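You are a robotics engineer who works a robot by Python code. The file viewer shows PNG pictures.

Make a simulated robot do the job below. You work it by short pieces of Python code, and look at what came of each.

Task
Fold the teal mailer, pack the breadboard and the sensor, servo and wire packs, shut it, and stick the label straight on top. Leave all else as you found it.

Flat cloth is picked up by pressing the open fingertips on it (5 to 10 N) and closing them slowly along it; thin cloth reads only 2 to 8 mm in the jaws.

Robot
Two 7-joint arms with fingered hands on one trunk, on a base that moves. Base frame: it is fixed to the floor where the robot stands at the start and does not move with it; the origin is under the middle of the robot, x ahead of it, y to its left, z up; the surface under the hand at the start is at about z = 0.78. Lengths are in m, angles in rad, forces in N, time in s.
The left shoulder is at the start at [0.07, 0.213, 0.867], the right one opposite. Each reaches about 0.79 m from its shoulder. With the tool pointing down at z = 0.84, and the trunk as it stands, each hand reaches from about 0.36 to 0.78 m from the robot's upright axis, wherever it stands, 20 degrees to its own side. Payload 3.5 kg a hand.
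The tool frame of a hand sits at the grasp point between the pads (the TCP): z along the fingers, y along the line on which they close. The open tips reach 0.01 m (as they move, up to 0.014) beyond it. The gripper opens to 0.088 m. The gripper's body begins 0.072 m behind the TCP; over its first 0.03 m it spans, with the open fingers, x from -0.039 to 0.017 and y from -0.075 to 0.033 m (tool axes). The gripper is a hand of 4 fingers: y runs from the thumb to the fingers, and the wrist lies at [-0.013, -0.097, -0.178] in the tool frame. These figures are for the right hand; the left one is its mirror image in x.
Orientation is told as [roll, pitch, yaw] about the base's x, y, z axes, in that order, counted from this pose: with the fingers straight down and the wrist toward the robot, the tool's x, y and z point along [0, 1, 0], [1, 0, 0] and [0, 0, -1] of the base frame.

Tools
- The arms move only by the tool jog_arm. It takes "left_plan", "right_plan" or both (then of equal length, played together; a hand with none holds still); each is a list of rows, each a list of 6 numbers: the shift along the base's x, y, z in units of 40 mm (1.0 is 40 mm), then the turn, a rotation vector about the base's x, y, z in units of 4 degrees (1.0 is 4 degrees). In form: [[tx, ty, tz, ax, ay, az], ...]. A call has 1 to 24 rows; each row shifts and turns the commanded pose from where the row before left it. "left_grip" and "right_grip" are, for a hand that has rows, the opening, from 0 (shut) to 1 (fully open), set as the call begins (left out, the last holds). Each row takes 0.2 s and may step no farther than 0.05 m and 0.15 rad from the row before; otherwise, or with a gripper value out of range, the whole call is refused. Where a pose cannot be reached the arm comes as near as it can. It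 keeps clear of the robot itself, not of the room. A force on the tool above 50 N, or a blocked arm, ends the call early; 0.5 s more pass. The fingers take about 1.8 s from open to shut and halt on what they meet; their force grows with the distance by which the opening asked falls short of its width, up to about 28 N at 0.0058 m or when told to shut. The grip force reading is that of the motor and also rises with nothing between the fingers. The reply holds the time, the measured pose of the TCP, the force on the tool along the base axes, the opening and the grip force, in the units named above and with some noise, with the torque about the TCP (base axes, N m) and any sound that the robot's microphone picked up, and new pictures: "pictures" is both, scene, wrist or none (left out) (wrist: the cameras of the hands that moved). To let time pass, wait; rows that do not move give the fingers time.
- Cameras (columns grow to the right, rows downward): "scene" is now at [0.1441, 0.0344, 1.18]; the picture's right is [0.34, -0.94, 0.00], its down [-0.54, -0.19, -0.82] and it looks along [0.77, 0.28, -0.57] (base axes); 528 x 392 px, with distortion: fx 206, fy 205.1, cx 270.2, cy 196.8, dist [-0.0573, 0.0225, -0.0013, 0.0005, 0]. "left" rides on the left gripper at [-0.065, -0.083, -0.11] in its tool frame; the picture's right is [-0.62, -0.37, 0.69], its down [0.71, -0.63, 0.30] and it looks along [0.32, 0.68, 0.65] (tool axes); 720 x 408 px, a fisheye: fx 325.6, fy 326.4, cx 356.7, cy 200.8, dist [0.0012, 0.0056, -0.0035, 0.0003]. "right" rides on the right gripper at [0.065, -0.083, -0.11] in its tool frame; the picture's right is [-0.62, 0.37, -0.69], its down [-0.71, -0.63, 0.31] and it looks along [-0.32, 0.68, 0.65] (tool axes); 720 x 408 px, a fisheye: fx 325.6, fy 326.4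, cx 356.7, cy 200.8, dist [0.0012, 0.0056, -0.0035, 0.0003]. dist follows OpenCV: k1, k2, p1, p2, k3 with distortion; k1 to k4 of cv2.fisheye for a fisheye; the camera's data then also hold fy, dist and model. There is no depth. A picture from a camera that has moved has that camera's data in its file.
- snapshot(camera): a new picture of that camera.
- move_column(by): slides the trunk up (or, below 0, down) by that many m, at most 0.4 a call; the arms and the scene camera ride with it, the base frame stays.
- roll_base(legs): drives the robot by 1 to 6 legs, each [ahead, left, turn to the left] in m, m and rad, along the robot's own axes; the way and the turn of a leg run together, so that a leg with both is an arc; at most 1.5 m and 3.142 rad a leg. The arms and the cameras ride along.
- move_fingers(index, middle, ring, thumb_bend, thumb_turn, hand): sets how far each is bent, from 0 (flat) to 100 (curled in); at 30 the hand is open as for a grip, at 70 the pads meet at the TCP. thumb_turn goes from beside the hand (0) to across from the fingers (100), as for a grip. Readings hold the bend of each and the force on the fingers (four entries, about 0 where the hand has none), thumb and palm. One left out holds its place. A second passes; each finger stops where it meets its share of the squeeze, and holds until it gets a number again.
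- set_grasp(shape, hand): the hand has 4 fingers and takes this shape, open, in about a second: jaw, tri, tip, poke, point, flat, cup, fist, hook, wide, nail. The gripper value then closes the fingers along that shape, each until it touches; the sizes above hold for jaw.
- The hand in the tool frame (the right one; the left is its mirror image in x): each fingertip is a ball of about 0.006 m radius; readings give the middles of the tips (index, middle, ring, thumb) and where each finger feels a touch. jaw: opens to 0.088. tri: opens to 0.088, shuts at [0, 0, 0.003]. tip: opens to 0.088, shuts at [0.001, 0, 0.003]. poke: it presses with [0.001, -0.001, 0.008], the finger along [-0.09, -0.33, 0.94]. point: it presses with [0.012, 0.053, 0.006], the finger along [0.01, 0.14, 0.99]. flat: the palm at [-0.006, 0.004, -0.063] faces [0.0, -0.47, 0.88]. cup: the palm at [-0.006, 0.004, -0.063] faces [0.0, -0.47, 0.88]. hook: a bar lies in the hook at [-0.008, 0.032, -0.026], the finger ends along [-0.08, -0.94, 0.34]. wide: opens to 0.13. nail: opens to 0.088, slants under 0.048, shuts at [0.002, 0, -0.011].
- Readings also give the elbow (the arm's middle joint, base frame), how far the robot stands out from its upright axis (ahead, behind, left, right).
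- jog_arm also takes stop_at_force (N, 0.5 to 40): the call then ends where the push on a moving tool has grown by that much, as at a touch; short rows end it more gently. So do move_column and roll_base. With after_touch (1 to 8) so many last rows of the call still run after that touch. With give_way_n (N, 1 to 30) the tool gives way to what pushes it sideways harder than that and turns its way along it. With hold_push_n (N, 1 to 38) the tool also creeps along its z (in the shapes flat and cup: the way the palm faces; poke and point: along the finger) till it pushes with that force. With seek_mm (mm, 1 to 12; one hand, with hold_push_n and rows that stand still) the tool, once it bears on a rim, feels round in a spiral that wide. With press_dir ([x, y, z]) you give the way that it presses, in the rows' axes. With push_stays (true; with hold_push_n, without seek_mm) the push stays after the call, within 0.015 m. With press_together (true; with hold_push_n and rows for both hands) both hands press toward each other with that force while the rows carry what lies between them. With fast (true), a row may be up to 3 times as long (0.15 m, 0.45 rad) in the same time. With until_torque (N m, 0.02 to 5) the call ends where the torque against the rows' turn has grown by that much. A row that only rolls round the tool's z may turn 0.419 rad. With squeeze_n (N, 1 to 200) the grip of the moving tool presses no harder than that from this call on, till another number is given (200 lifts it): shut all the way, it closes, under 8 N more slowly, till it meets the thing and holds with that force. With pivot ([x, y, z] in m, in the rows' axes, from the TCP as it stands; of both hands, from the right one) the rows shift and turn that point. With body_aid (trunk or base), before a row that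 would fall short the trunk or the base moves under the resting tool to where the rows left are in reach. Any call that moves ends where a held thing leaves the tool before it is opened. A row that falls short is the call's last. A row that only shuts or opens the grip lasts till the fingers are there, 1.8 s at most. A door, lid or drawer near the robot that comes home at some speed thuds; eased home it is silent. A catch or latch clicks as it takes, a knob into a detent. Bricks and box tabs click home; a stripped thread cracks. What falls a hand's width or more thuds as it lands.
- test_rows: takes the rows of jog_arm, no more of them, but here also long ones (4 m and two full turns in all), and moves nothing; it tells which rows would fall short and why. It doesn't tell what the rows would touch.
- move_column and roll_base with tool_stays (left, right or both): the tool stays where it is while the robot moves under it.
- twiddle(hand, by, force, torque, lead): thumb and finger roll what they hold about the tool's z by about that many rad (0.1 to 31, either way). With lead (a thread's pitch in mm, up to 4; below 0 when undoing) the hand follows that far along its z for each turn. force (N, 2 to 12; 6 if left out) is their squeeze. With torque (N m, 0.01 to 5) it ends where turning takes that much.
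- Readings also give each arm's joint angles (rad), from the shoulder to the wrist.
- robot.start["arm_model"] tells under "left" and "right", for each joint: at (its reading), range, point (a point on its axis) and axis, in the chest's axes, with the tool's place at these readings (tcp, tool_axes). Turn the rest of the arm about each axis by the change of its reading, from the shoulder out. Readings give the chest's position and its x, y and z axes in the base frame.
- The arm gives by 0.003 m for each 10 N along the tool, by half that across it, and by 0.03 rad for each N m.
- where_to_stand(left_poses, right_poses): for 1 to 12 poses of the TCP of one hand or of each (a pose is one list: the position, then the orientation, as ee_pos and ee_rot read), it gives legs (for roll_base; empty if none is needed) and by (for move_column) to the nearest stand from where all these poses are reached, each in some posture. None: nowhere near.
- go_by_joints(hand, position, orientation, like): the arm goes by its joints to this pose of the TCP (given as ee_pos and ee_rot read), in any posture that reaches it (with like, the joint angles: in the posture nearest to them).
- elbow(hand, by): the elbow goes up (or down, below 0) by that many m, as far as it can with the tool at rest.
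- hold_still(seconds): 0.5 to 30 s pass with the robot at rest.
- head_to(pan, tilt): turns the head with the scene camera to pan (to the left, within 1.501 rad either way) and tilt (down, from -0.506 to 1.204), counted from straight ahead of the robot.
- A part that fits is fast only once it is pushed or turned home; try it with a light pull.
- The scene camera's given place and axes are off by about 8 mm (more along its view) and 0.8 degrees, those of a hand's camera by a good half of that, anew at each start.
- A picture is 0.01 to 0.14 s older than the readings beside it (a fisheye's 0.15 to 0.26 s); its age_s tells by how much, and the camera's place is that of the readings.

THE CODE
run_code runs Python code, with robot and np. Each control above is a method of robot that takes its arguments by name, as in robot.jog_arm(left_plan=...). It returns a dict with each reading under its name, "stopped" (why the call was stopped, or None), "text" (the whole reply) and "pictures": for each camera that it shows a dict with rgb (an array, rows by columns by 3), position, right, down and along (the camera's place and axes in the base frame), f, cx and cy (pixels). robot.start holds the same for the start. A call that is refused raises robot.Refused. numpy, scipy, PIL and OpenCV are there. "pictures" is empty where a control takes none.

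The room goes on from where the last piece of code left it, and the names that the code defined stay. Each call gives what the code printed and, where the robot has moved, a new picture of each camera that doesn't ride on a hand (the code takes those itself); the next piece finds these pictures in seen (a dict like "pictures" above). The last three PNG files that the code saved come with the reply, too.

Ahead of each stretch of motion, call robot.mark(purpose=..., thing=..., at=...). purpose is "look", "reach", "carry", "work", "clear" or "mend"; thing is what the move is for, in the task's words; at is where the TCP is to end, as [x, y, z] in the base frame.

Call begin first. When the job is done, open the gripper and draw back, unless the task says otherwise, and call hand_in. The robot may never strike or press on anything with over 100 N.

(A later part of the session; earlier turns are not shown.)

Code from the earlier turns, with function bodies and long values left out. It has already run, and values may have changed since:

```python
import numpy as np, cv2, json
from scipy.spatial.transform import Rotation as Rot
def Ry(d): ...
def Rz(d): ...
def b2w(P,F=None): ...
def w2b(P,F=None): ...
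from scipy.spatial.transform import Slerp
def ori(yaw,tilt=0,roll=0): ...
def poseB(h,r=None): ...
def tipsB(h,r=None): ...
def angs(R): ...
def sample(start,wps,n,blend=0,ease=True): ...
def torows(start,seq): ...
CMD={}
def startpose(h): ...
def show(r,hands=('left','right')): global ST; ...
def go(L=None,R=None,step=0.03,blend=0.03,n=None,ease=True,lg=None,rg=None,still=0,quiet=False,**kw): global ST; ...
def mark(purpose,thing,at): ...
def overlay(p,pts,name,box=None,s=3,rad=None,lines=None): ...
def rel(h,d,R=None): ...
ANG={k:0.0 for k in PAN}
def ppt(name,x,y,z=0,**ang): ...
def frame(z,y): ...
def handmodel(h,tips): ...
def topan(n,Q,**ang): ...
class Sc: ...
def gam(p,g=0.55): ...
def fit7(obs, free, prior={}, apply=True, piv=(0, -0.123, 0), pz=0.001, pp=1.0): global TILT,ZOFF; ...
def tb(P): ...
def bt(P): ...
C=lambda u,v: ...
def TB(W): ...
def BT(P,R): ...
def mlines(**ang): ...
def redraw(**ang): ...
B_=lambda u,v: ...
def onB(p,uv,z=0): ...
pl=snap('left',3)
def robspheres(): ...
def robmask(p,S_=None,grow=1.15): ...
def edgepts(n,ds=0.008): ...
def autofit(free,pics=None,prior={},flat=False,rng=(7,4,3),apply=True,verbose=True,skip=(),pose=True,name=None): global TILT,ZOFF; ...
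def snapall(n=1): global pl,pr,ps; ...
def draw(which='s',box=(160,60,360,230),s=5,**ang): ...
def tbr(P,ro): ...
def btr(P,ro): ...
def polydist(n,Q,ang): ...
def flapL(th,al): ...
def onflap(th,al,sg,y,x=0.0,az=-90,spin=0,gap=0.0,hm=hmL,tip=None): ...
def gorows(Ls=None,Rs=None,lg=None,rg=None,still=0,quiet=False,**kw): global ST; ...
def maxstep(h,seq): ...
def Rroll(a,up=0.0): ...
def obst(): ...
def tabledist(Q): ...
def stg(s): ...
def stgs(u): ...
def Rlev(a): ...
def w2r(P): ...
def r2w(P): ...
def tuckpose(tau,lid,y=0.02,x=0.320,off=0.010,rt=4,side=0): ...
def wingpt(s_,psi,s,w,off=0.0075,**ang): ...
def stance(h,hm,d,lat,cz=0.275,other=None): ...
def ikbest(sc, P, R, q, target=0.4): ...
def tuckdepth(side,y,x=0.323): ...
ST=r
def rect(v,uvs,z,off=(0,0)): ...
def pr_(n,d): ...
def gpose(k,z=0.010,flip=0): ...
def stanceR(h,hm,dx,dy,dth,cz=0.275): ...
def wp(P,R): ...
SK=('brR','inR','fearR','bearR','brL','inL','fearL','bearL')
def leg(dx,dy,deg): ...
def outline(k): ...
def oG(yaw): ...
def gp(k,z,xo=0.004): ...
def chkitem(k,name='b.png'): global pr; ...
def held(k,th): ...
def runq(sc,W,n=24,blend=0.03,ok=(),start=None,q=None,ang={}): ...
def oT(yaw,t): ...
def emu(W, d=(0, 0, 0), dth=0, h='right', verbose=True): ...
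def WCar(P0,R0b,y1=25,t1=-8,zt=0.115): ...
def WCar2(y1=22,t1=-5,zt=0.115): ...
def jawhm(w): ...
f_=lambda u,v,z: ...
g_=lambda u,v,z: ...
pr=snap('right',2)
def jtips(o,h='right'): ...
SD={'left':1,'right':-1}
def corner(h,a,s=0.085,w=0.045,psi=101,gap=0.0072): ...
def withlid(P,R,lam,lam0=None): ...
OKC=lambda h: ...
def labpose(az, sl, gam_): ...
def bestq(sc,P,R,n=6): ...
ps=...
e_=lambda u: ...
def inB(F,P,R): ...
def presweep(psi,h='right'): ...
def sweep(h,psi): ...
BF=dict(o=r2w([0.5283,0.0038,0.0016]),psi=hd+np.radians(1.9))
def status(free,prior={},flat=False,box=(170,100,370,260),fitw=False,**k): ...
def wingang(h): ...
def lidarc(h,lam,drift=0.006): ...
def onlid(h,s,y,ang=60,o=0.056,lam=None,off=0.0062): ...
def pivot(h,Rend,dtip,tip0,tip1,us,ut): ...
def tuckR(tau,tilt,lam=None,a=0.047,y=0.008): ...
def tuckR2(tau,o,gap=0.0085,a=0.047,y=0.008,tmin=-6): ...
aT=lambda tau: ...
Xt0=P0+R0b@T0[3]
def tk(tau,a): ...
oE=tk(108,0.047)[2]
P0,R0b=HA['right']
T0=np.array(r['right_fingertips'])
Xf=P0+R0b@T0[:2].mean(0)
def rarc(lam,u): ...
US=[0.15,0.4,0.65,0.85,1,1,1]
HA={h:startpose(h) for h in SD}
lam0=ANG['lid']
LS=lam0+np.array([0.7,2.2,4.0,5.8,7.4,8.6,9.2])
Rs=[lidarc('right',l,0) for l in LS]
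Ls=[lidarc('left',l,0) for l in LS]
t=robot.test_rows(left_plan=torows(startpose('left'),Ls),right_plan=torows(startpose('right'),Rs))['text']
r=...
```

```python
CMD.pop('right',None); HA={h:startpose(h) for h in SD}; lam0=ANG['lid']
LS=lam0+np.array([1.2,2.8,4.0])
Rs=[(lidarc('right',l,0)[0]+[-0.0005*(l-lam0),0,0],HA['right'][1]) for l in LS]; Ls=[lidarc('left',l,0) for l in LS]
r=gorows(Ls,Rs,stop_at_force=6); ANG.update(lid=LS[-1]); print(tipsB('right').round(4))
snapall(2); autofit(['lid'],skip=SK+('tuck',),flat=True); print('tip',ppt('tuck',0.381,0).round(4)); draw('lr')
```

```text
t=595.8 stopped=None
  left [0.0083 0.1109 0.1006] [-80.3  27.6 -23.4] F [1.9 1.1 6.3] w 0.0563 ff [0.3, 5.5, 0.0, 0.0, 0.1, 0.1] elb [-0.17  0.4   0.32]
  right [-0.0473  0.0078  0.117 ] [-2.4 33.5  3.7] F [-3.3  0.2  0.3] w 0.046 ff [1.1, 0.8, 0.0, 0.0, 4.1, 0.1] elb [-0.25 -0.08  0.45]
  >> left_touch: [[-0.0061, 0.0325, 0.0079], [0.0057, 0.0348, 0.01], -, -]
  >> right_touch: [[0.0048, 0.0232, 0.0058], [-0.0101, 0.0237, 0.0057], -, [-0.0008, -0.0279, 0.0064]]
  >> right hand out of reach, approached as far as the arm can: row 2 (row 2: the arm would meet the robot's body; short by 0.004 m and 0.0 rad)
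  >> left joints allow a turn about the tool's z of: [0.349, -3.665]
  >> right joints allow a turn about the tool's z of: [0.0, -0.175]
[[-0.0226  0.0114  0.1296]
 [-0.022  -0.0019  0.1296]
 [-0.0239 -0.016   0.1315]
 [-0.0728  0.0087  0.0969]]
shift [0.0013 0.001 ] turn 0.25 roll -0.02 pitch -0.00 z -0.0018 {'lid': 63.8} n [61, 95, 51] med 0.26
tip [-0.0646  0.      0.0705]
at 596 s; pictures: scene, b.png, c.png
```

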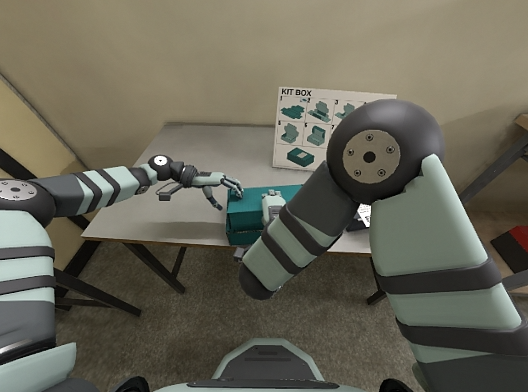

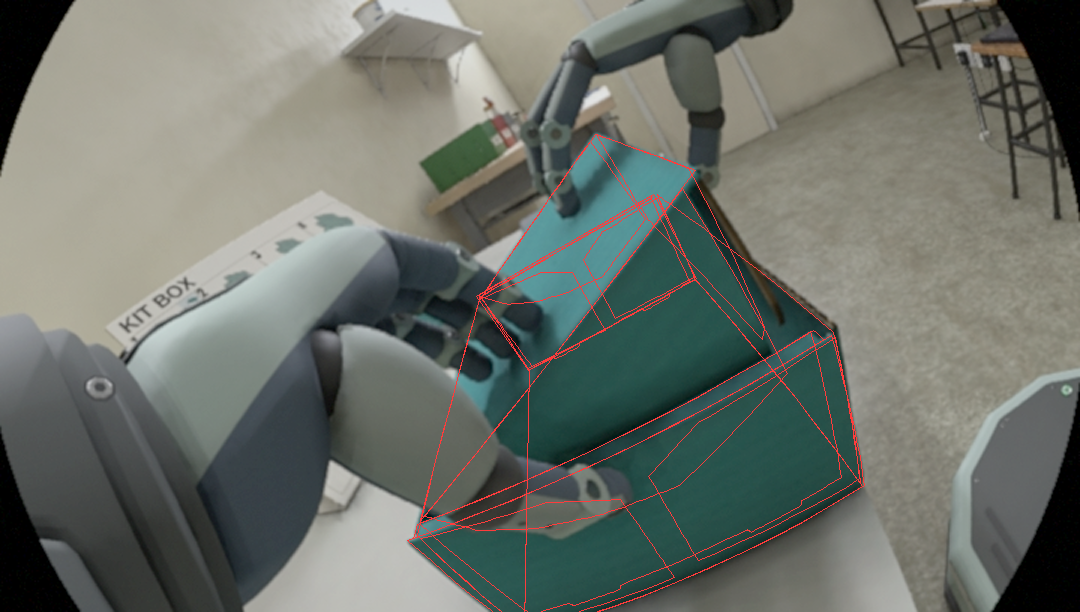

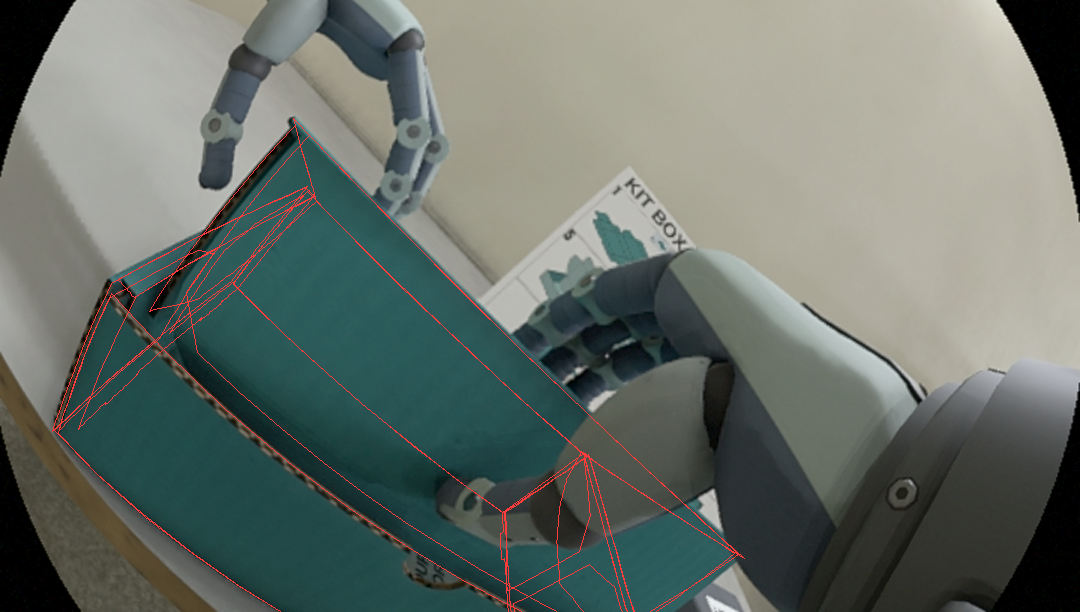

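```python
CMD.pop('right',None); P0,R0b=poseB('right'); t0_=np.array(ST['right_fingertips'])[:2].mean(0); t1_=jtips(0.068)[:2].mean(0)
us=np.array([0.12,0.34,0.6,0.84,1.0]); ut=np.array([0.1,0.35,0.6,0.85,1.0])
Rs=pivot('right',ori(0,6,3),np.array([0.002,0,0.001]),t0_,t1_,us,ut); print(maxstep('right',Rs),[(P+R@jtips(0.068)[3]).round(3).tolist() for P,R in Rs])
t=robot.test_rows(right_plan=torows(startpose('right'),Rs))['text']; print(t[:300]); print(w2b(Rs[-1][0]*0+b2w(Rs[-1][0]+Rs[-1][1]@np.array(ST['right_fingertips'])[0])).round(4), w2b(np.array(json.loads(t.split('(base frame): ')[1].split('\n')[0]))[0]).round(4))
```

```text
(np.float64(0.005), np.float64(0.125)) [[-0.085, 0.008, 0.096], [-0.09, 0.008, 0.101], [-0.096, 0.007, 0.109], [-0.1, 0.006, 0.117], [-0.103, 0.006, 0.124]]
every row is in reach
right fingertips at the last pose, as now bent (base frame): [[0.531, 0.381, 0.912], [0.536, 0.368, 0.912], [0.542, 0.355, 0.914], [0.478, 0.354, 0.906]]
[-0.0345  0.0102  0.1296] [-0.0334  0.0106  0.1294]
at 596 s; pictures: scene
```

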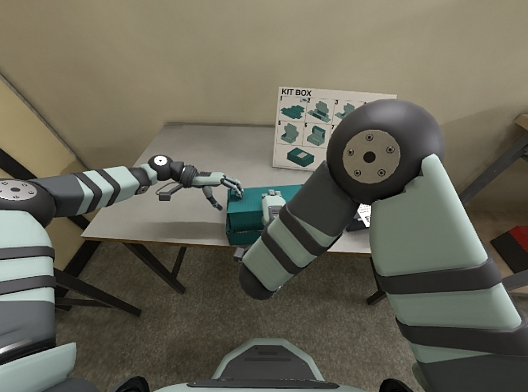

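```python
r=gorows(Rs=Rs,rg=0.068/0.088,squeeze_n=200,still=1); show(r)
ANG['tuck']=101
status(['back','lid','tuck'],prior={'back':(90,2)},flat=True,fitw=True); print('tip',ppt('tuck',0.381,0).round(4))
```

```text
t=598.2 stopped=None
  right [-0.0618  0.0035  0.13  ] [-0.2  6.4  2.9] F [-0.2 -0.   0.8] w 0.069 ff [0.1, 0.1, 0.1, 0.0, 0.0, 0.0] elb [-0.26 -0.2   0.48]
  >> left_touch: [-, [0.0054, 0.0339, 0.0099], -, -]
  >> right joints allow a turn about the tool's z of: [1.047, -3.316]
t=598.2 stopped=None
  left [0.0073 0.1094 0.1001] [-80.5  27.6 -23.5] F [0.8 1.2 5.3] w 0.055 ff [0.1, 5.4, 0.0, 0.0, 0.1, 0.0] elb [-0.17  0.39  0.32]
  right [-0.0618  0.0035  0.13  ] [-0.2  6.4  2.9] F [-0.2 -0.   0.8] w 0.069 ff [0.1, 0.1, 0.1, 0.0, 0.0, 0.0] elb [-0.26 -0.2   0.48]
  >> left_touch: [-, [0.0054, 0.0339, 0.0099], -, -]
  >> right joints allow a turn about the tool's z of: [1.047, -3.316]
shift [-0.0007 -0.0013] turn -0.06 roll -0.03 pitch -0.02 z -0.0015 {'back': 90.7, 'lid': 66.6, 'tuck': 101.1} n [99, 126, 124] med 0.27
left thumb on wing [ 0.0718  0.0239 -0.027 ] fingers on lid [[0.08, 0.08, -0.007], [0.067, 0.079, -0.008], [0.052, 0.081, -0.013]] meanF [0. 0. 0.]
right thumb on wing [ 0.1835 -0.025   0.1187] fingers on lid [[0.112, 0.01, -0.012], [0.113, -0.005, -0.011], [0.113, -0.019, -0.015]] meanF [0. 0. 0.]
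box [0.522  0.001  0.0016] 5.9
tip [-0.0774  0.      0.0674]
at 598 s; pictures: scene, a.png, b.png, c.png
```

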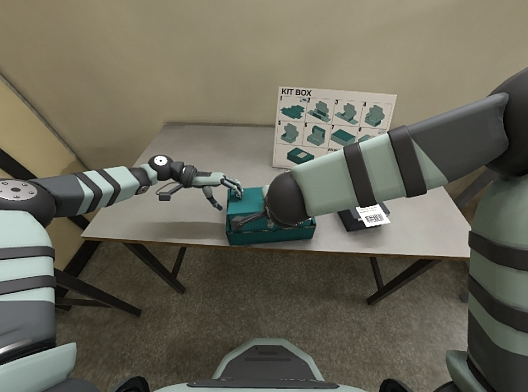

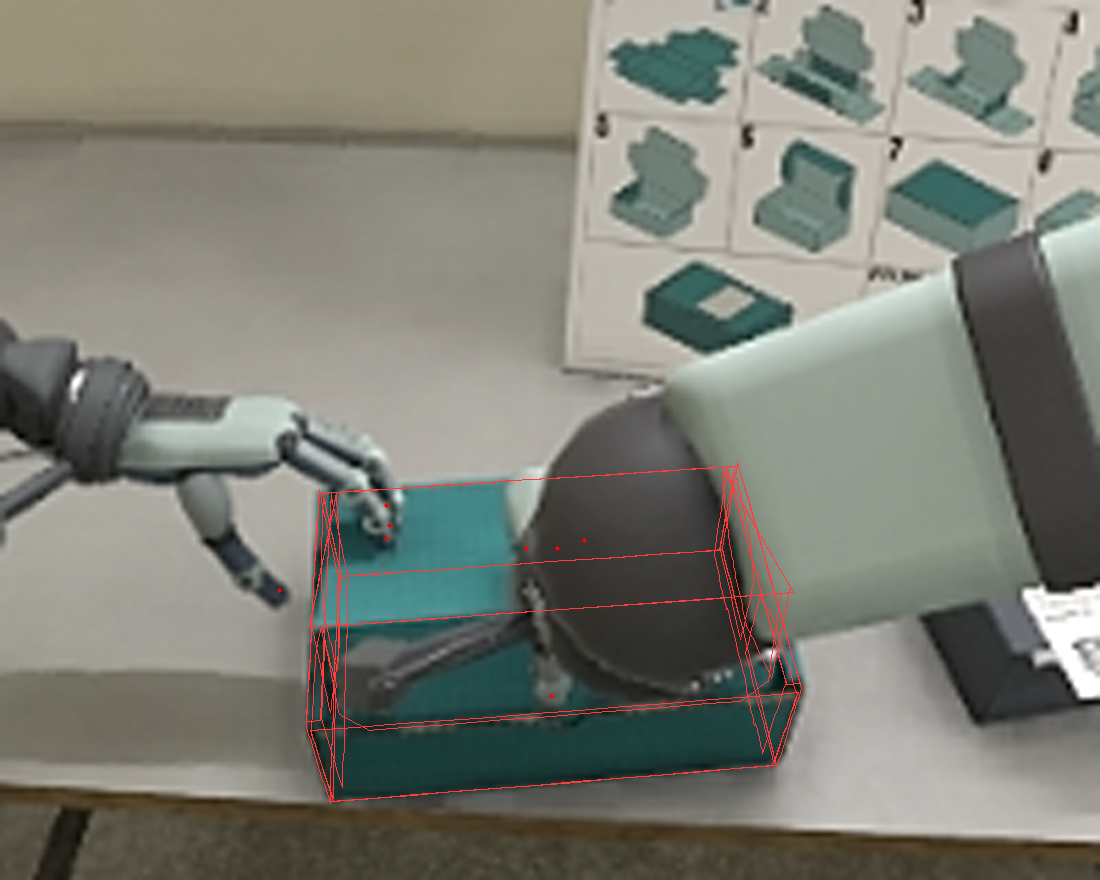

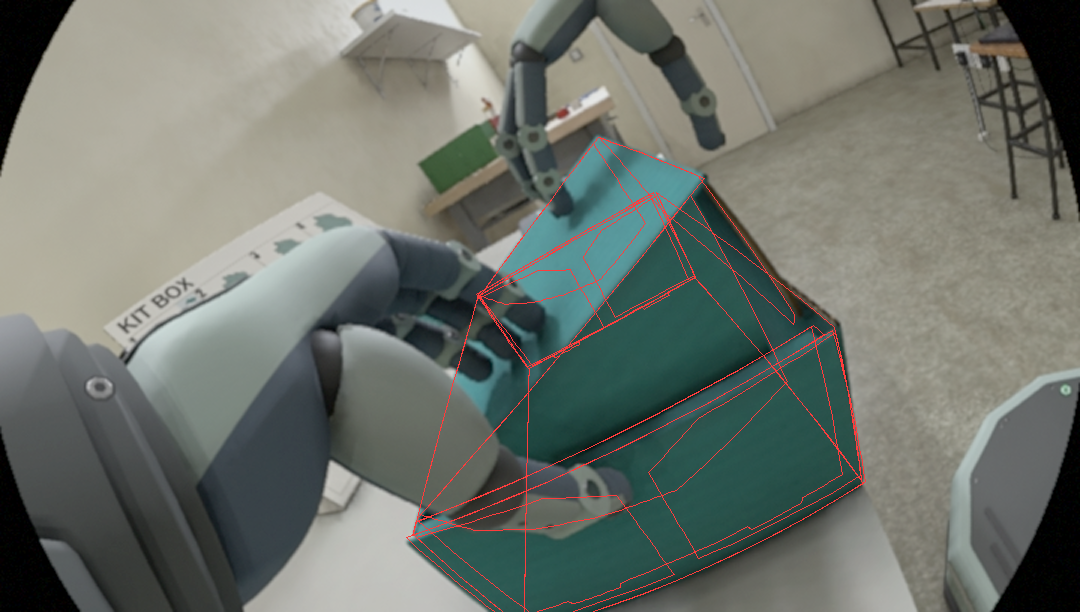

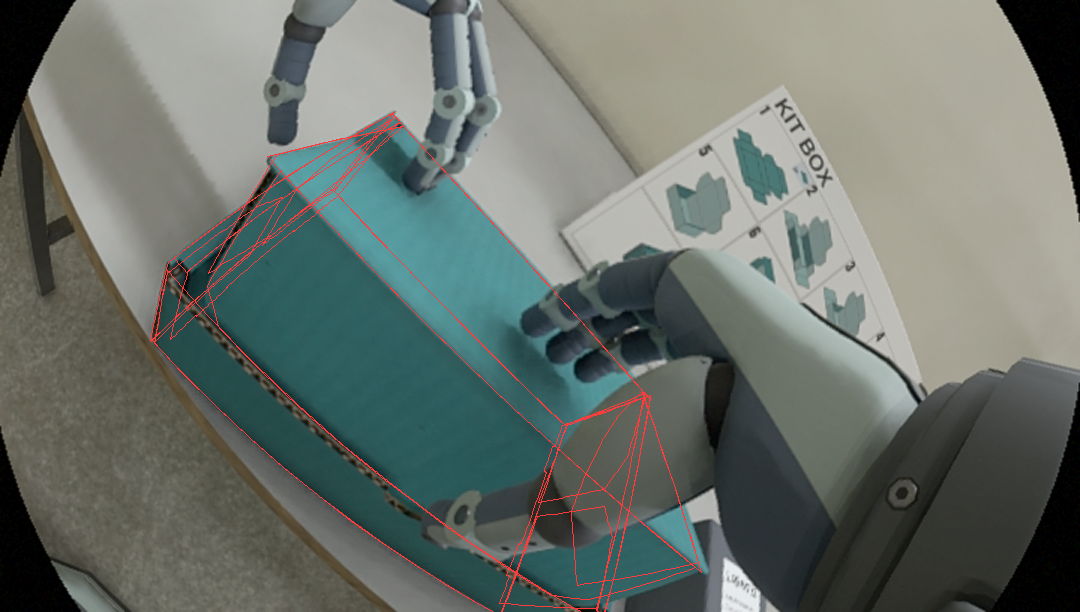

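```python
P0,R0b=startpose('right'); tm=np.array(ST['right_fingertips'])[1]; lam0=ANG['lid']; lamS=180-ANG['back']
def fpose(lam,off,tilt): R=ori(0,tilt,3); return ppt('lid',0.157+0.113,-0.005,-off,lid=lam)-R@tm,R
Rs=[fpose(lam0+(lamS+1.0-lam0)*u,0.0078,6-2*u) for u in (0.0,0.09,0.2,0.32,0.44,0.56,0.68,0.79,0.88,0.95,1.0)]
print(maxstep('right',Rs),Rs[-1][0]); t=robot.test_rows(right_plan=torows(startpose('right'),Rs))['text']; print(t[:300])
if 'every row' in t:
    mark('work','teal mailer lid',Rs[-1][0])
    r=gorows(Rs=Rs,still=2,stop_at_force=14); show(r); print(tipsB('right').round(4))
    ANG.update(lid=lamS,tuck=88)
    SK2=SK+('tuck','wingL','wingR')
    snapall(3); autofit(['back','lid'],prior={'back':(90,2)},skip=SK2,flat=True); draw('slr',box=(170,130,370,290),s=5.5)
```

```text
(np.float64(0.005), np.float64(0.004)) [-0.0741  0.005   0.0848]
every row is in reach
right fingertips at the last pose, as now bent (base frame): [[0.531, 0.379, 0.867], [0.536, 0.365, 0.867], [0.542, 0.353, 0.869], [0.458, 0.345, 0.861]]
t=601.0 stopped=None
  right [-0.0739  0.0034  0.0853] [-0.2  4.7  2.7] F [1.3 0.7 2.5] w 0.0694 ff [0.0, 2.8, 0.1, 0.0, 0.0, 0.0] elb [-0.24 -0.18  0.46]
  >> right_touch: [-, [-0.0127, 0.0417, 0.009], -, -]
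  >> right joints allow a turn about the tool's z of: [1.047, -3.316]
t=601.0 stopped=None
  left [0.0058 0.1096 0.0965] [-80.4  27.  -23.8] F [ 0.1 -0.   0.5] w 0.0554 ff [0.1, 0.1, 0.0, 0.0, 0.0, 0.0] elb [-0.17  0.4   0.32]
  right [-0.0739  0.0034  0.0853] [-0.2  4.7  2.7] F [1.3 0.7 2.5] w 0.0694 ff [0.0, 2.8, 0.1, 0.0, 0.0, 0.0] elb [-0.24 -0.18  0.46]
  >> right_touch: [-, [-0.0127, 0.0417, 0.009], -, -]
  >> right joints allow a turn about the tool's z of: [1.047, -3.316]
[[-0.0334  0.0083  0.0846]
 [-0.0333 -0.0058  0.0853]
 [-0.0334 -0.0202  0.0879]
 [-0.1148  0.004   0.0786]]
shift [0.0006 0.0015] turn 0.00 roll -0.02 pitch -0.01 z -0.0024 {'back': 88.6, 'lid': 90.0} n [39, 94, 115] med 0.26
at 601 s; pictures: scene, a.png, b.png, c.png
```

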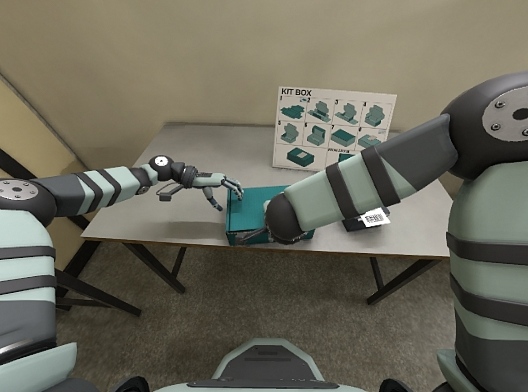

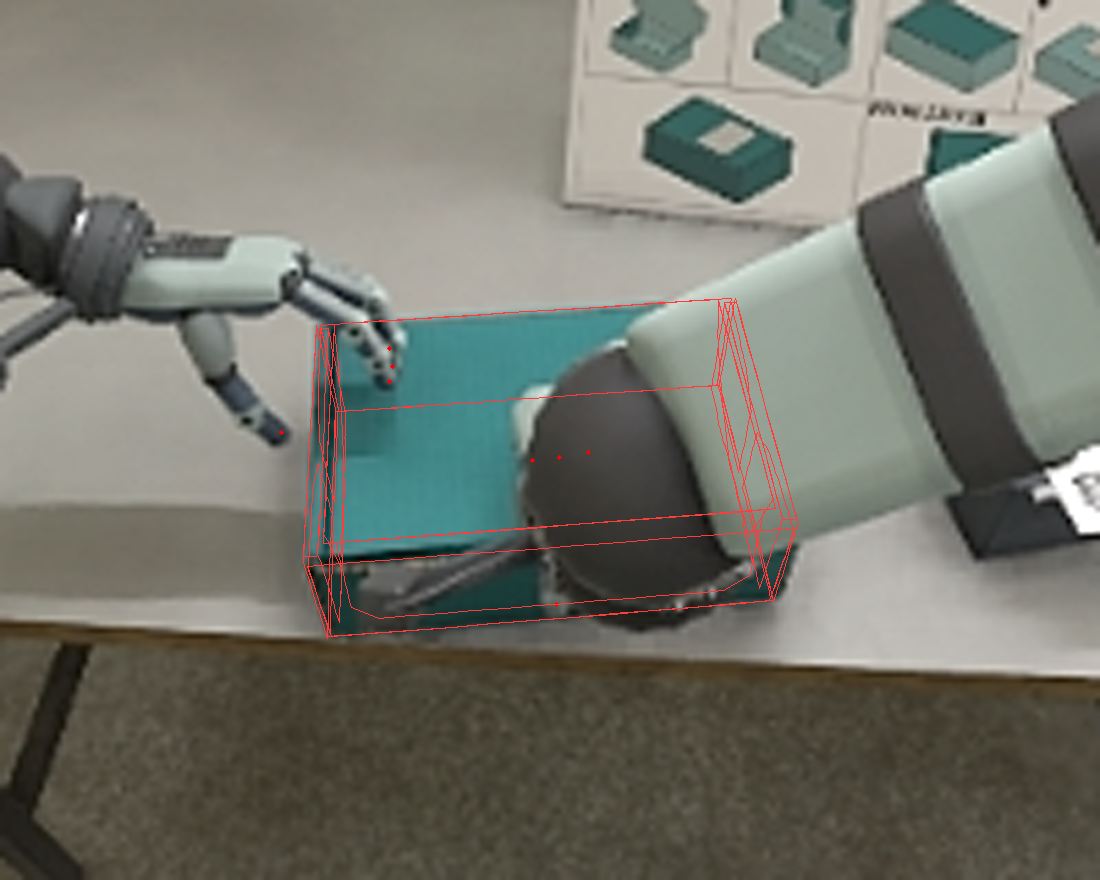

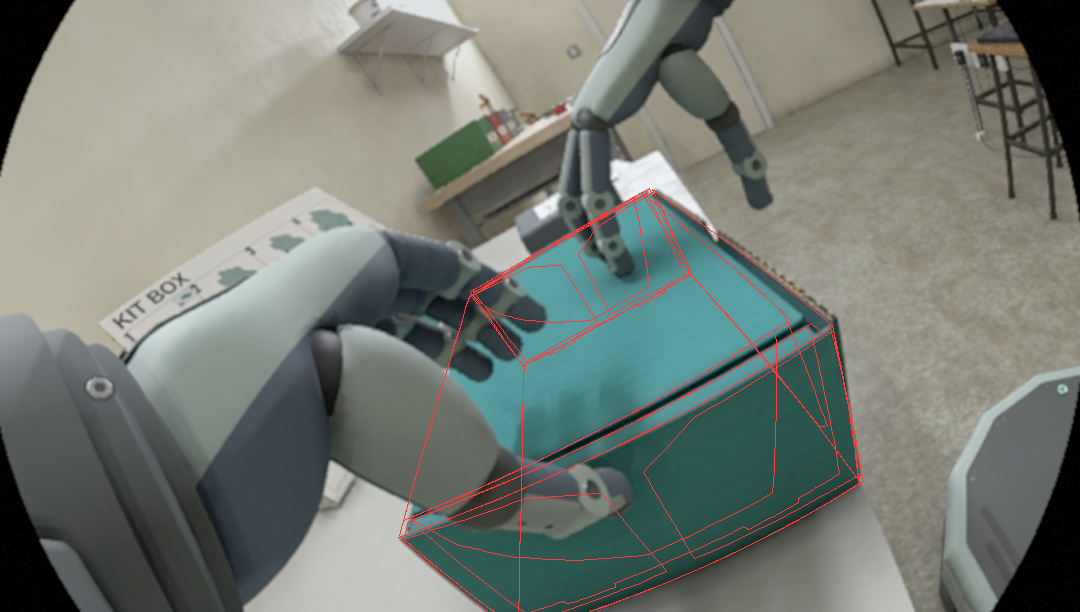

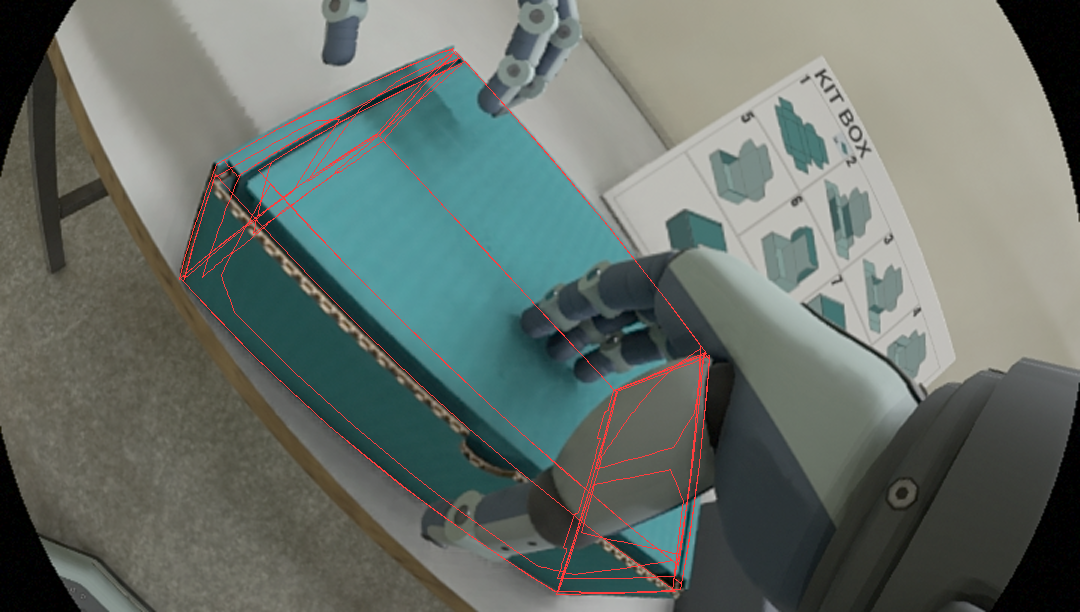

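```python
r=go(R=[rel('right',[0,0,-0.004])],n=3,ease=False,still=2,stop_at_force=6); print(tipsB('right').round(4))
snapall(2); prC,plC=pr,pl
mark('clear','teal mailer lid',rel('right',[0,0,0.02])[0])
P0,R0b=startpose('right'); r=gorows(Rs=[(P0+[0,0,z],R0b) for z in (0.002,0.006,0.012,0.019,0.024)],still=2); show(r)
snapall(3); autofit(['back','lid'],prior={'back':(89,2)},skip=SK2,flat=True)
overlay(gam(plC,0.7),[],'a.png',s=3,box=(260,100,620,380)); overlay(gam(pl,0.7),[],'b.png',s=3,box=(260,100,620,380)); overlay(gam(pr,0.7),[],'c.png',s=1.6)
```

```text
t=602.4 stopped=None
  right [-0.0721  0.0024  0.0823] [0.  4.7 2.8] F [1.5 0.5 4.2] w 0.0693 ff [0.0, 4.1, 0.0, 0.0, 0.1, 0.0] elb [-0.24 -0.19  0.46]
  >> right_touch: [-, [-0.0126, 0.0403, 0.0107], -, -]
  >> right joints allow a turn about the tool's z of: [1.047, -3.316]
[[-0.0316  0.0074  0.0816]
 [-0.032  -0.007   0.0811]
 [-0.0314 -0.0211  0.0849]
 [-0.113   0.0029  0.0756]]
t=603.8 stopped=None
  right [-0.0733  0.0032  0.104 ] [-0.3  4.4  2.8] F [-0.5  0.4  0.5] w 0.0693 ff [0.0, 0.1, 0.0, 0.0, 0.0, 0.1] elb [-0.25 -0.19  0.47]
  >> right joints allow a turn about the tool's z of: [1.047, -3.316]
t=603.8 stopped=None
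  left [0.0053 0.1081 0.0965] [-80.4  27.  -23.8] F [-0.1  0.4 -0.6] w 0.0554 ff [0.0, 0.1, 0.0, 0.0, 0.0, 0.0] elb [-0.17  0.39  0.32]
  right [-0.0733  0.0032  0.104 ] [-0.3  4.4  2.8] F [-0.5  0.4  0.5] w 0.0693 ff [0.0, 0.1, 0.0, 0.0, 0.0, 0.1] elb [-0.25 -0.19  0.47]
  >> right joints allow a turn about the tool's z of: [1.047, -3.316]
shift [ 0.     -0.0008] turn 0.09 roll -0.03 pitch -0.01 z -0.0036 {'back': 87.6, 'lid': 90.6} n [38, 94, 117] med 0.22
at 604 s; pictures: scene, a.png, b.png, c.png
```

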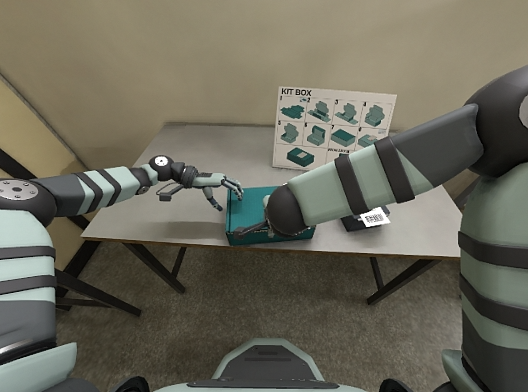

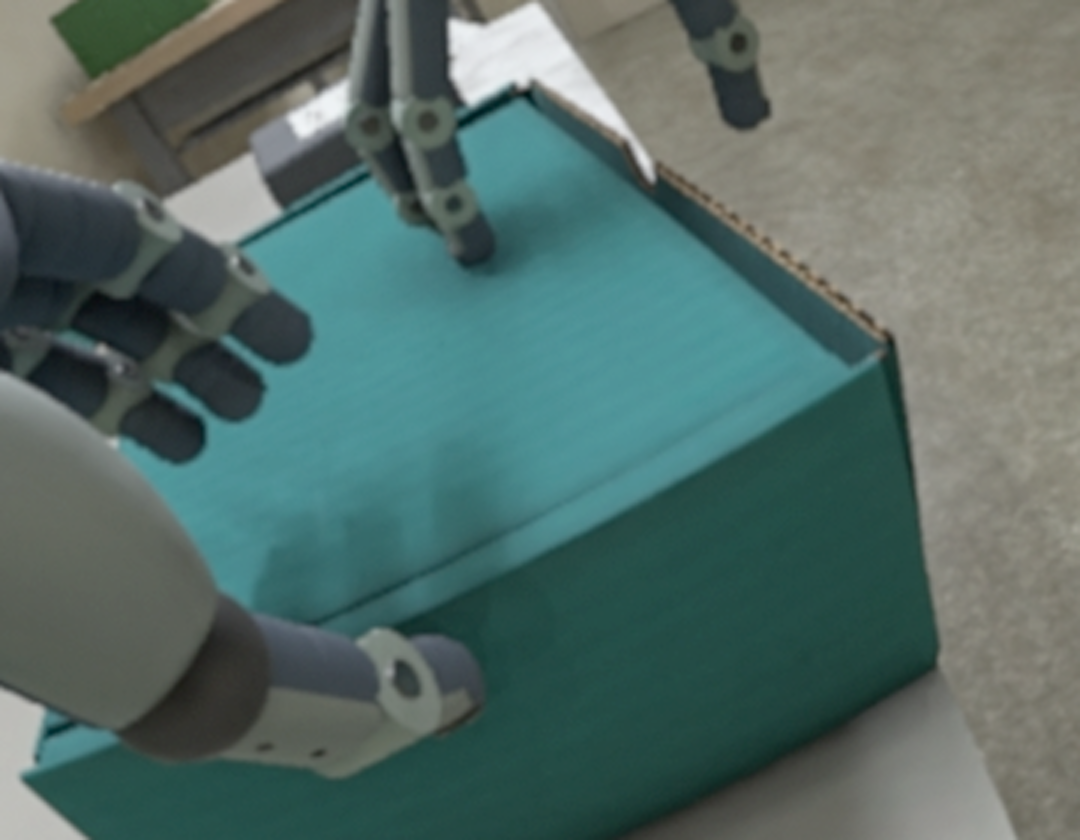

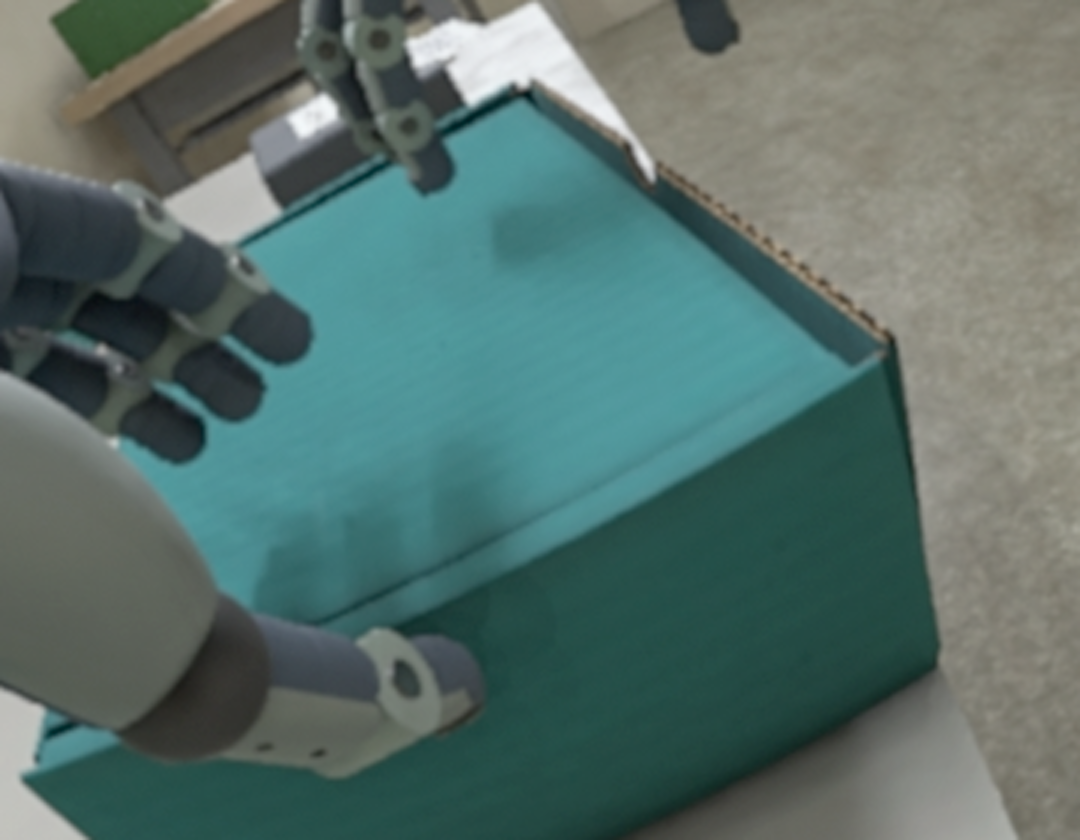

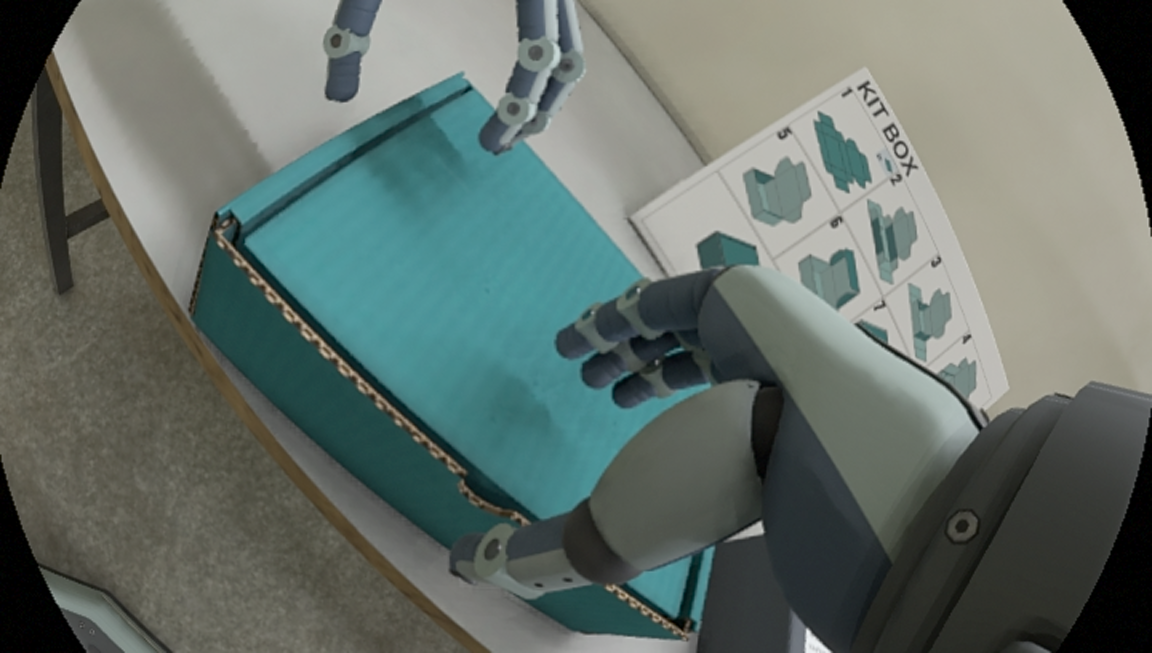

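```python
ZOFF=-0.001; TILT=[0,0]; ANG.update(back=89.5,lid=92,front=87,tuck=87); psiB=np.degrees(BF['psi'])
LABz=0.856; LC=np.array([[0.676,0.151,LABz],[0.7102,0.0829,LABz],[0.608,0.0305,LABz],[0.574,0.0985,LABz]]); LAB=LC.copy()
Lb_=w2b(LC); ax_=((Lb_[0]-Lb_[3])+(Lb_[1]-Lb_[2])); azL=np.degrees(np.arctan2(ax_[1],ax_[0])); nearC=(Lb_[2]+Lb_[3])/2; print(Lb_.round(4),azL,nearC.round(4))
def handlab(az,sl,g,dsl=0): return Rz(az)@Ry(sl)@Rz(g)@Ry(dsl)@frame([1,0,0],[0,0,1])
INS=0.008
def pickpose(g,dsl,back=0): R=handlab(azL,0,g,dsl); return nearC+Rz(azL)@[INS,0,0]-R[:,2]*back,R
LT_=np.array([0.002,-0.018])   # label centre on the lid
def placepose(g,dsl,sl,dz=0):
    far=np.array([LT_[0]+0.0577,LT_[1],0.0795+dz]); return far-Ry(sl)@[0.1153-INS,0,0],handlab(0,sl,g,dsl)
hm0=handmodel('right',jtips(0.0)); hm35=handmodel('right',jtips(0.035))
for g,dsl in [(20,0),(20,10),(30,0),(30,10),(40,10)]:
    sc=Sc('right',hm35); P,R=pickpose(g,dsl); q,txt=bestq(sc,P,R); q,e,mg,D=sc.ev(P,R,q,{}); print(g,dsl,'pick',txt,sc.worst({k:D[k] for k in ('table','outR','front')},2))
    sc=Sc('right',hm0)
    for sl in (10,14,18):
        P,R=placepose(g,dsl,sl); q,txt=bestq(sc,P,R); q,e,mg,D=sc.ev(P,R,q,{}); print('     place',sl,txt,sc.worst({k:D[k] for k in ('table','lid','front','room')},2))
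```

```text
[[ 0.0164 -0.2561  0.0734]
 [ 0.0231 -0.3321  0.0734]
 [-0.0913 -0.343   0.0734]
 [-0.0977 -0.2672  0.0734]] 5.512438046570896 [-0.0945 -0.3051  0.0734]
20 0 pick 0.000 0.25(3) elb[ 0.1  -0.45 -0.17] [(5.7, 'table', 'wrist'), (168.5, 'outR', 'idxtip')]
     place 10 0.000 0.30(7) elb[ 0.21 -0.35 -0.22] [(-5.0, 'front', 'thumb'), (-1.7, 'lid', 'thumb')]
     place 14 0.000 0.28(7) elb[ 0.22 -0.36 -0.21] [(4.9, 'front', 'thumb'), (7.0, 'lid', 'thumb')]
     place 18 0.000 0.27(7) elb[ 0.22 -0.36 -0.21] [(14.9, 'front', 'thumb'), (15.5, 'lid', 'thumb')]
20 10 pick 0.000 0.25(5) elb[ 0.11 -0.48 -0.12] [(23.2, 'table', 'wrist'), (166.6, 'outR', 'idxtip')]
     place 10 0.000 0.26(7) elb[ 0.22 -0.37 -0.2 ] [(1.9, 'lid', 'thumb'), (2.0, 'front', 'thumb')]
     place 14 0.000 0.27(7) elb[ 0.23 -0.37 -0.19] [(10.6, 'lid', 'thumb'), (12.0, 'front', 'thumb')]
     place 18 0.000 0.28(4) elb[ 0.25 -0.37 -0.18] [(19.3, 'lid', 'thumb'), (21.2, 'front', 'thumb')]
30 0 pick 0.001 0.25(3) elb[ 0.11 -0.45 -0.18] [(-9.3, 'table', 'wrist'), (168.5, 'outR', 'idxtip')]
     place 10 0.000 0.49(7) elb[ 0.19 -0.37 -0.22] [(-4.5, 'front', 'thumb'), (-2.0, 'lid', 'thumb')]
     place 14 0.000 0.41(5) elb[ 0.22 -0.38 -0.19] [(3.6, 'front', 'thumb'), (6.7, 'lid', 'thumb')]
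     place 18 0.000 0.40(5) elb[ 0.23 -0.39 -0.18] [(13.2, 'front', 'thumb'), (15.2, 'lid', 'thumb')]
30 10 pick 0.000 0.26(5) elb[ 0.12 -0.48 -0.12] [(10.6, 'table', 'wrist'), (165.9, 'outR', 'idxtip')]
     place 10 0.000 0.41(4) elb[ 0.22 -0.4  -0.18] [(1.5, 'front', 'thumb'), (1.6, 'lid', 'thumb')]
     place 14 0.000 0.32(5) elb[ 0.26 -0.39 -0.13] [(10.3, 'lid', 'thumb'), (11.5, 'front', 'thumb')]
     place 18 0.000 0.28(5) elb[ 0.28 -0.39 -0.11] [(18.8, 'lid', 'thumb'), (21.3, 'front', 'thumb')]
40 10 pick 0.000 0.26(5) elb[ 0.13 -0.47 -0.14] [(-3.7, 'table', 'wrist'), (165.6, 'outR', 'idxtip')]
     place 10 0.000 0.44(5) elb[ 0.25 -0.41 -0.13] [(0.3, 'front', 'thumb'), (1.3, 'lid', 'thumb')]
     place 14 0.000 0.42(5) elb[ 0.26 -0.41 -0.11] [(9.8, 'lid', 'thumb'), (10.2, 'front', 'thumb')]
     place 18 0.001 0.40(4) elb[ 0.28 -0.41 -0.08] [(18.3, 'lid', 'thumb'), (20.3, 'front', 'thumb')]
at 604 s; pictures: none, as the robot has not moved
```

```python
G_,DS=25,7
PR0,RR0=startpose('right'); Ppre,Rpk=pickpose(G_,DS,0.04); Ppk=pickpose(G_,DS)[0]
Rm=Slerp([0,1],Rot.from_matrix([RR0,Rpk]))([0.1,0.45,0.85]).as_matrix()
WP=[(np.array([-0.075,-0.08,0.125]),Rm[0]),(np.array([-0.095,-0.25,0.135]),Rm[1]),(np.array([-0.135,-0.335,0.10]),Rm[2]),(Ppre,Rpk)]
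sc=Sc('right',handmodel('right',jtips(0.045))); q=runq(sc,WP,n=20)
Ppl,Rpl=placepose(G_,DS,13)
WQ=[(Ppk,Rpk),(Ppk+[-0.005,0,0.045],Rpk),(np.array([-0.07,-0.18,0.135]),handlab(2,6,G_,DS)),(Ppl+[0,0,0.025],Rpl),(Ppl,Rpl),(Ppl+[-0.04,-0.015,0.005],Rpl)]
full=sample((PR0,RR0),WP,10,0.03)+WQ[:2]+sample(WQ[1],WQ[2:4],4,0.02)+WQ[4:]
for d in ((0,0,0),(-0.05,0,0),(0,0,-0.06),(-0.05,0,-0.06)): print(d,emu(full,d))
```

```text
[]
jm 0.02 err 0.012 [ 2.72  2.14 -0.14  1.7  -0.69 -0.89 -1.89]
(0, 0, 0) right hand would fall short: row 4, 5 (row 4: joint 4 at its end (1 is at the shoulder); short by 0.029 m and 0.087 rad; another posture of the arm reaches the last pose; with body_aid the robot looks for a place from which the rows are in reach)
(-0.05, 0, 0) every row is in reach
(0, 0, -0.06) right hand would fall short: row 4, 5 (row 4: joint 4 at its end (1 is at the shoulder); short by 0.02 m and 0.052 rad; another posture of the arm reaches the last pose; with body_aid the robot looks for a place from which the rows are in reach)
(-0.05, 0, -0.06) every row is in reach
at 604 s; pictures: scene
```

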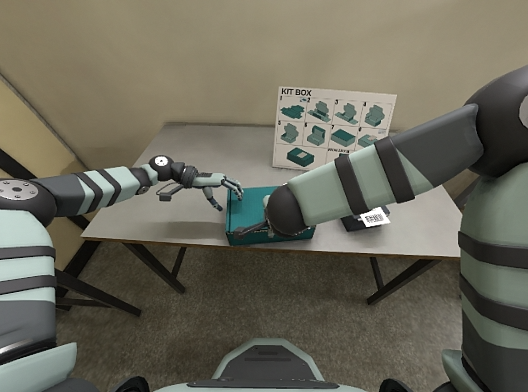

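```python
print(angs(Rpk),Ppre)
for y1,y2,t2 in [(25,40,30),(35,50,35),(30,45,45)]:
    WP=[(np.array([-0.05,-0.08,0.122]),ori(y1,10,2)),(np.array([-0.045,-0.24,0.128]),ori(y2,t2,0)),(np.array([-0.125,-0.335,0.115]),ori(36,66,0)),(Ppre,Rpk)]
    full=sample((PR0,RR0),WP,14,0.03)+WQ[:2]+sample(WQ[1],WQ[2:4],5,0.02)+WQ[4:]
    print(y1,y2,t2,emu(full)); q=runq(sc,WP,n=20)
```

```text
[30.5 83.   0. ] [-0.1207 -0.3245  0.0783]
25 40 30 every row is in reach
[(16.7, 'room', 'thumbtip'), (11.6, 'room', 'thumbtip'), (8.2, 'room', 'thumbtip'), (11.9, 'room', 'thumbtip'), (18.8, 'room', 'thumbtip'), (19.4, 'room', 'thumbtip')]
jm 0.19 err 0.0 [-0.04  1.22  2.28  1.6  -1.28 -0.71 -1.62]
35 50 35 every row is in reach
[(19.0, 'room', 'thumbtip'), (13.3, 'room', 'thumbtip'), (8.5, 'room', 'thumbtip'), (8.2, 'room', 'thumbtip'), (16.7, 'room', 'thumbtip'), (18.8, 'room', 'thumbtip'), (19.3, 'room', 'thumbtip')]
jm 0.25 err 0.0 [ 2.72  2.15 -0.14  1.7  -0.69 -0.89 -1.89]
30 45 45 every row is in reach
[(15.3, 'room', 'thumbtip'), (9.7, 'room', 'thumbtip'), (5.6, 'room', 'thumbtip'), (15.9, 'room', 'thumbtip'), (18.8, 'room', 'thumbtip'), (19.4, 'room', 'thumbtip')]
jm 0.19 err 0.0 [-0.04  1.22  2.29  1.6  -1.27 -0.72 -1.63]
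at 604 s; pictures: scene
```

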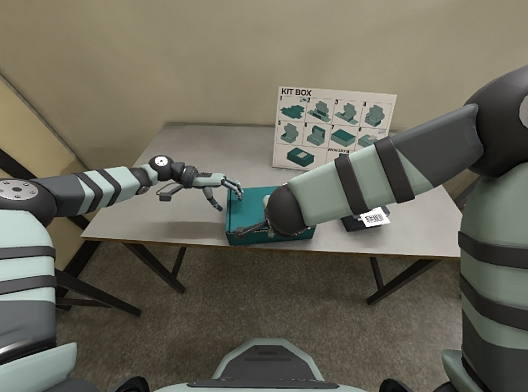

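```python
WP=[(np.array([-0.05,-0.08,0.125]),ori(25,10,2)),(np.array([-0.045,-0.24,0.138]),ori(40,30,0)),(np.array([-0.128,-0.335,0.122]),ori(36,66,0)),(Ppre,Rpk)]
Rs=sample((PR0,RR0),WP,20,0.03); print(maxstep('right',Rs)); t=robot.test_rows(right_plan=torows(startpose('right'),Rs+WQ[:2]))['text']; print(t[:200])
if 'every row' in t:
    mark('reach','label',Ppk)
    r=gorows(Rs=Rs,rg=0.42); print(r['right_joint angles'],r['right_fingertips'])
    snapall(4); ps610,pl610,pr610=ps,pl,pr
    LL=lambda Q:[(Q[i],Q[(i+1)%4]) for i in range(4)]
    overlay(gam(pr,0.8),[],'c.png',s=2,lines=LL(LC)); overlay(ps,b2w(tipsB('right')),'a.png',box=(210,160,420,280),s=6,lines=LL(LC)+mlines())
```

```text
(np.float64(0.037), np.float64(0.122))
every row is in reach
right fingertips at the last pose, as now bent (base frame): [[0.596, 0.076, 0.94], [0.607, 0.068, 0.939], [0.615, 0.056, 0.941], [0.593, 0.065, 0.86]]
t=608.8 stopped=None
  right [-0.1198 -0.324   0.0784] [31.6 83.2 -1. ] F [-0.8  0.2  0.3] w 0.0362 ff [0.0, 0.0, 0.0, 0.1, 0.1, 0.0] elb [-0.56 -0.38  0.08]
  >> right joints allow a turn about the tool's z of: [4.538, -1.222]
[2.695, 2.314, 0.106, 1.724, -0.281, -0.951, -2.093] [[0.0057, 0.024, 0.0044], [-0.0085, 0.0242, 0.0044], [-0.024, 0.0255, -0.0001], [0.0009, -0.024, 0.0027]]
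at 609 s; pictures: scene, c.png, a.png
```

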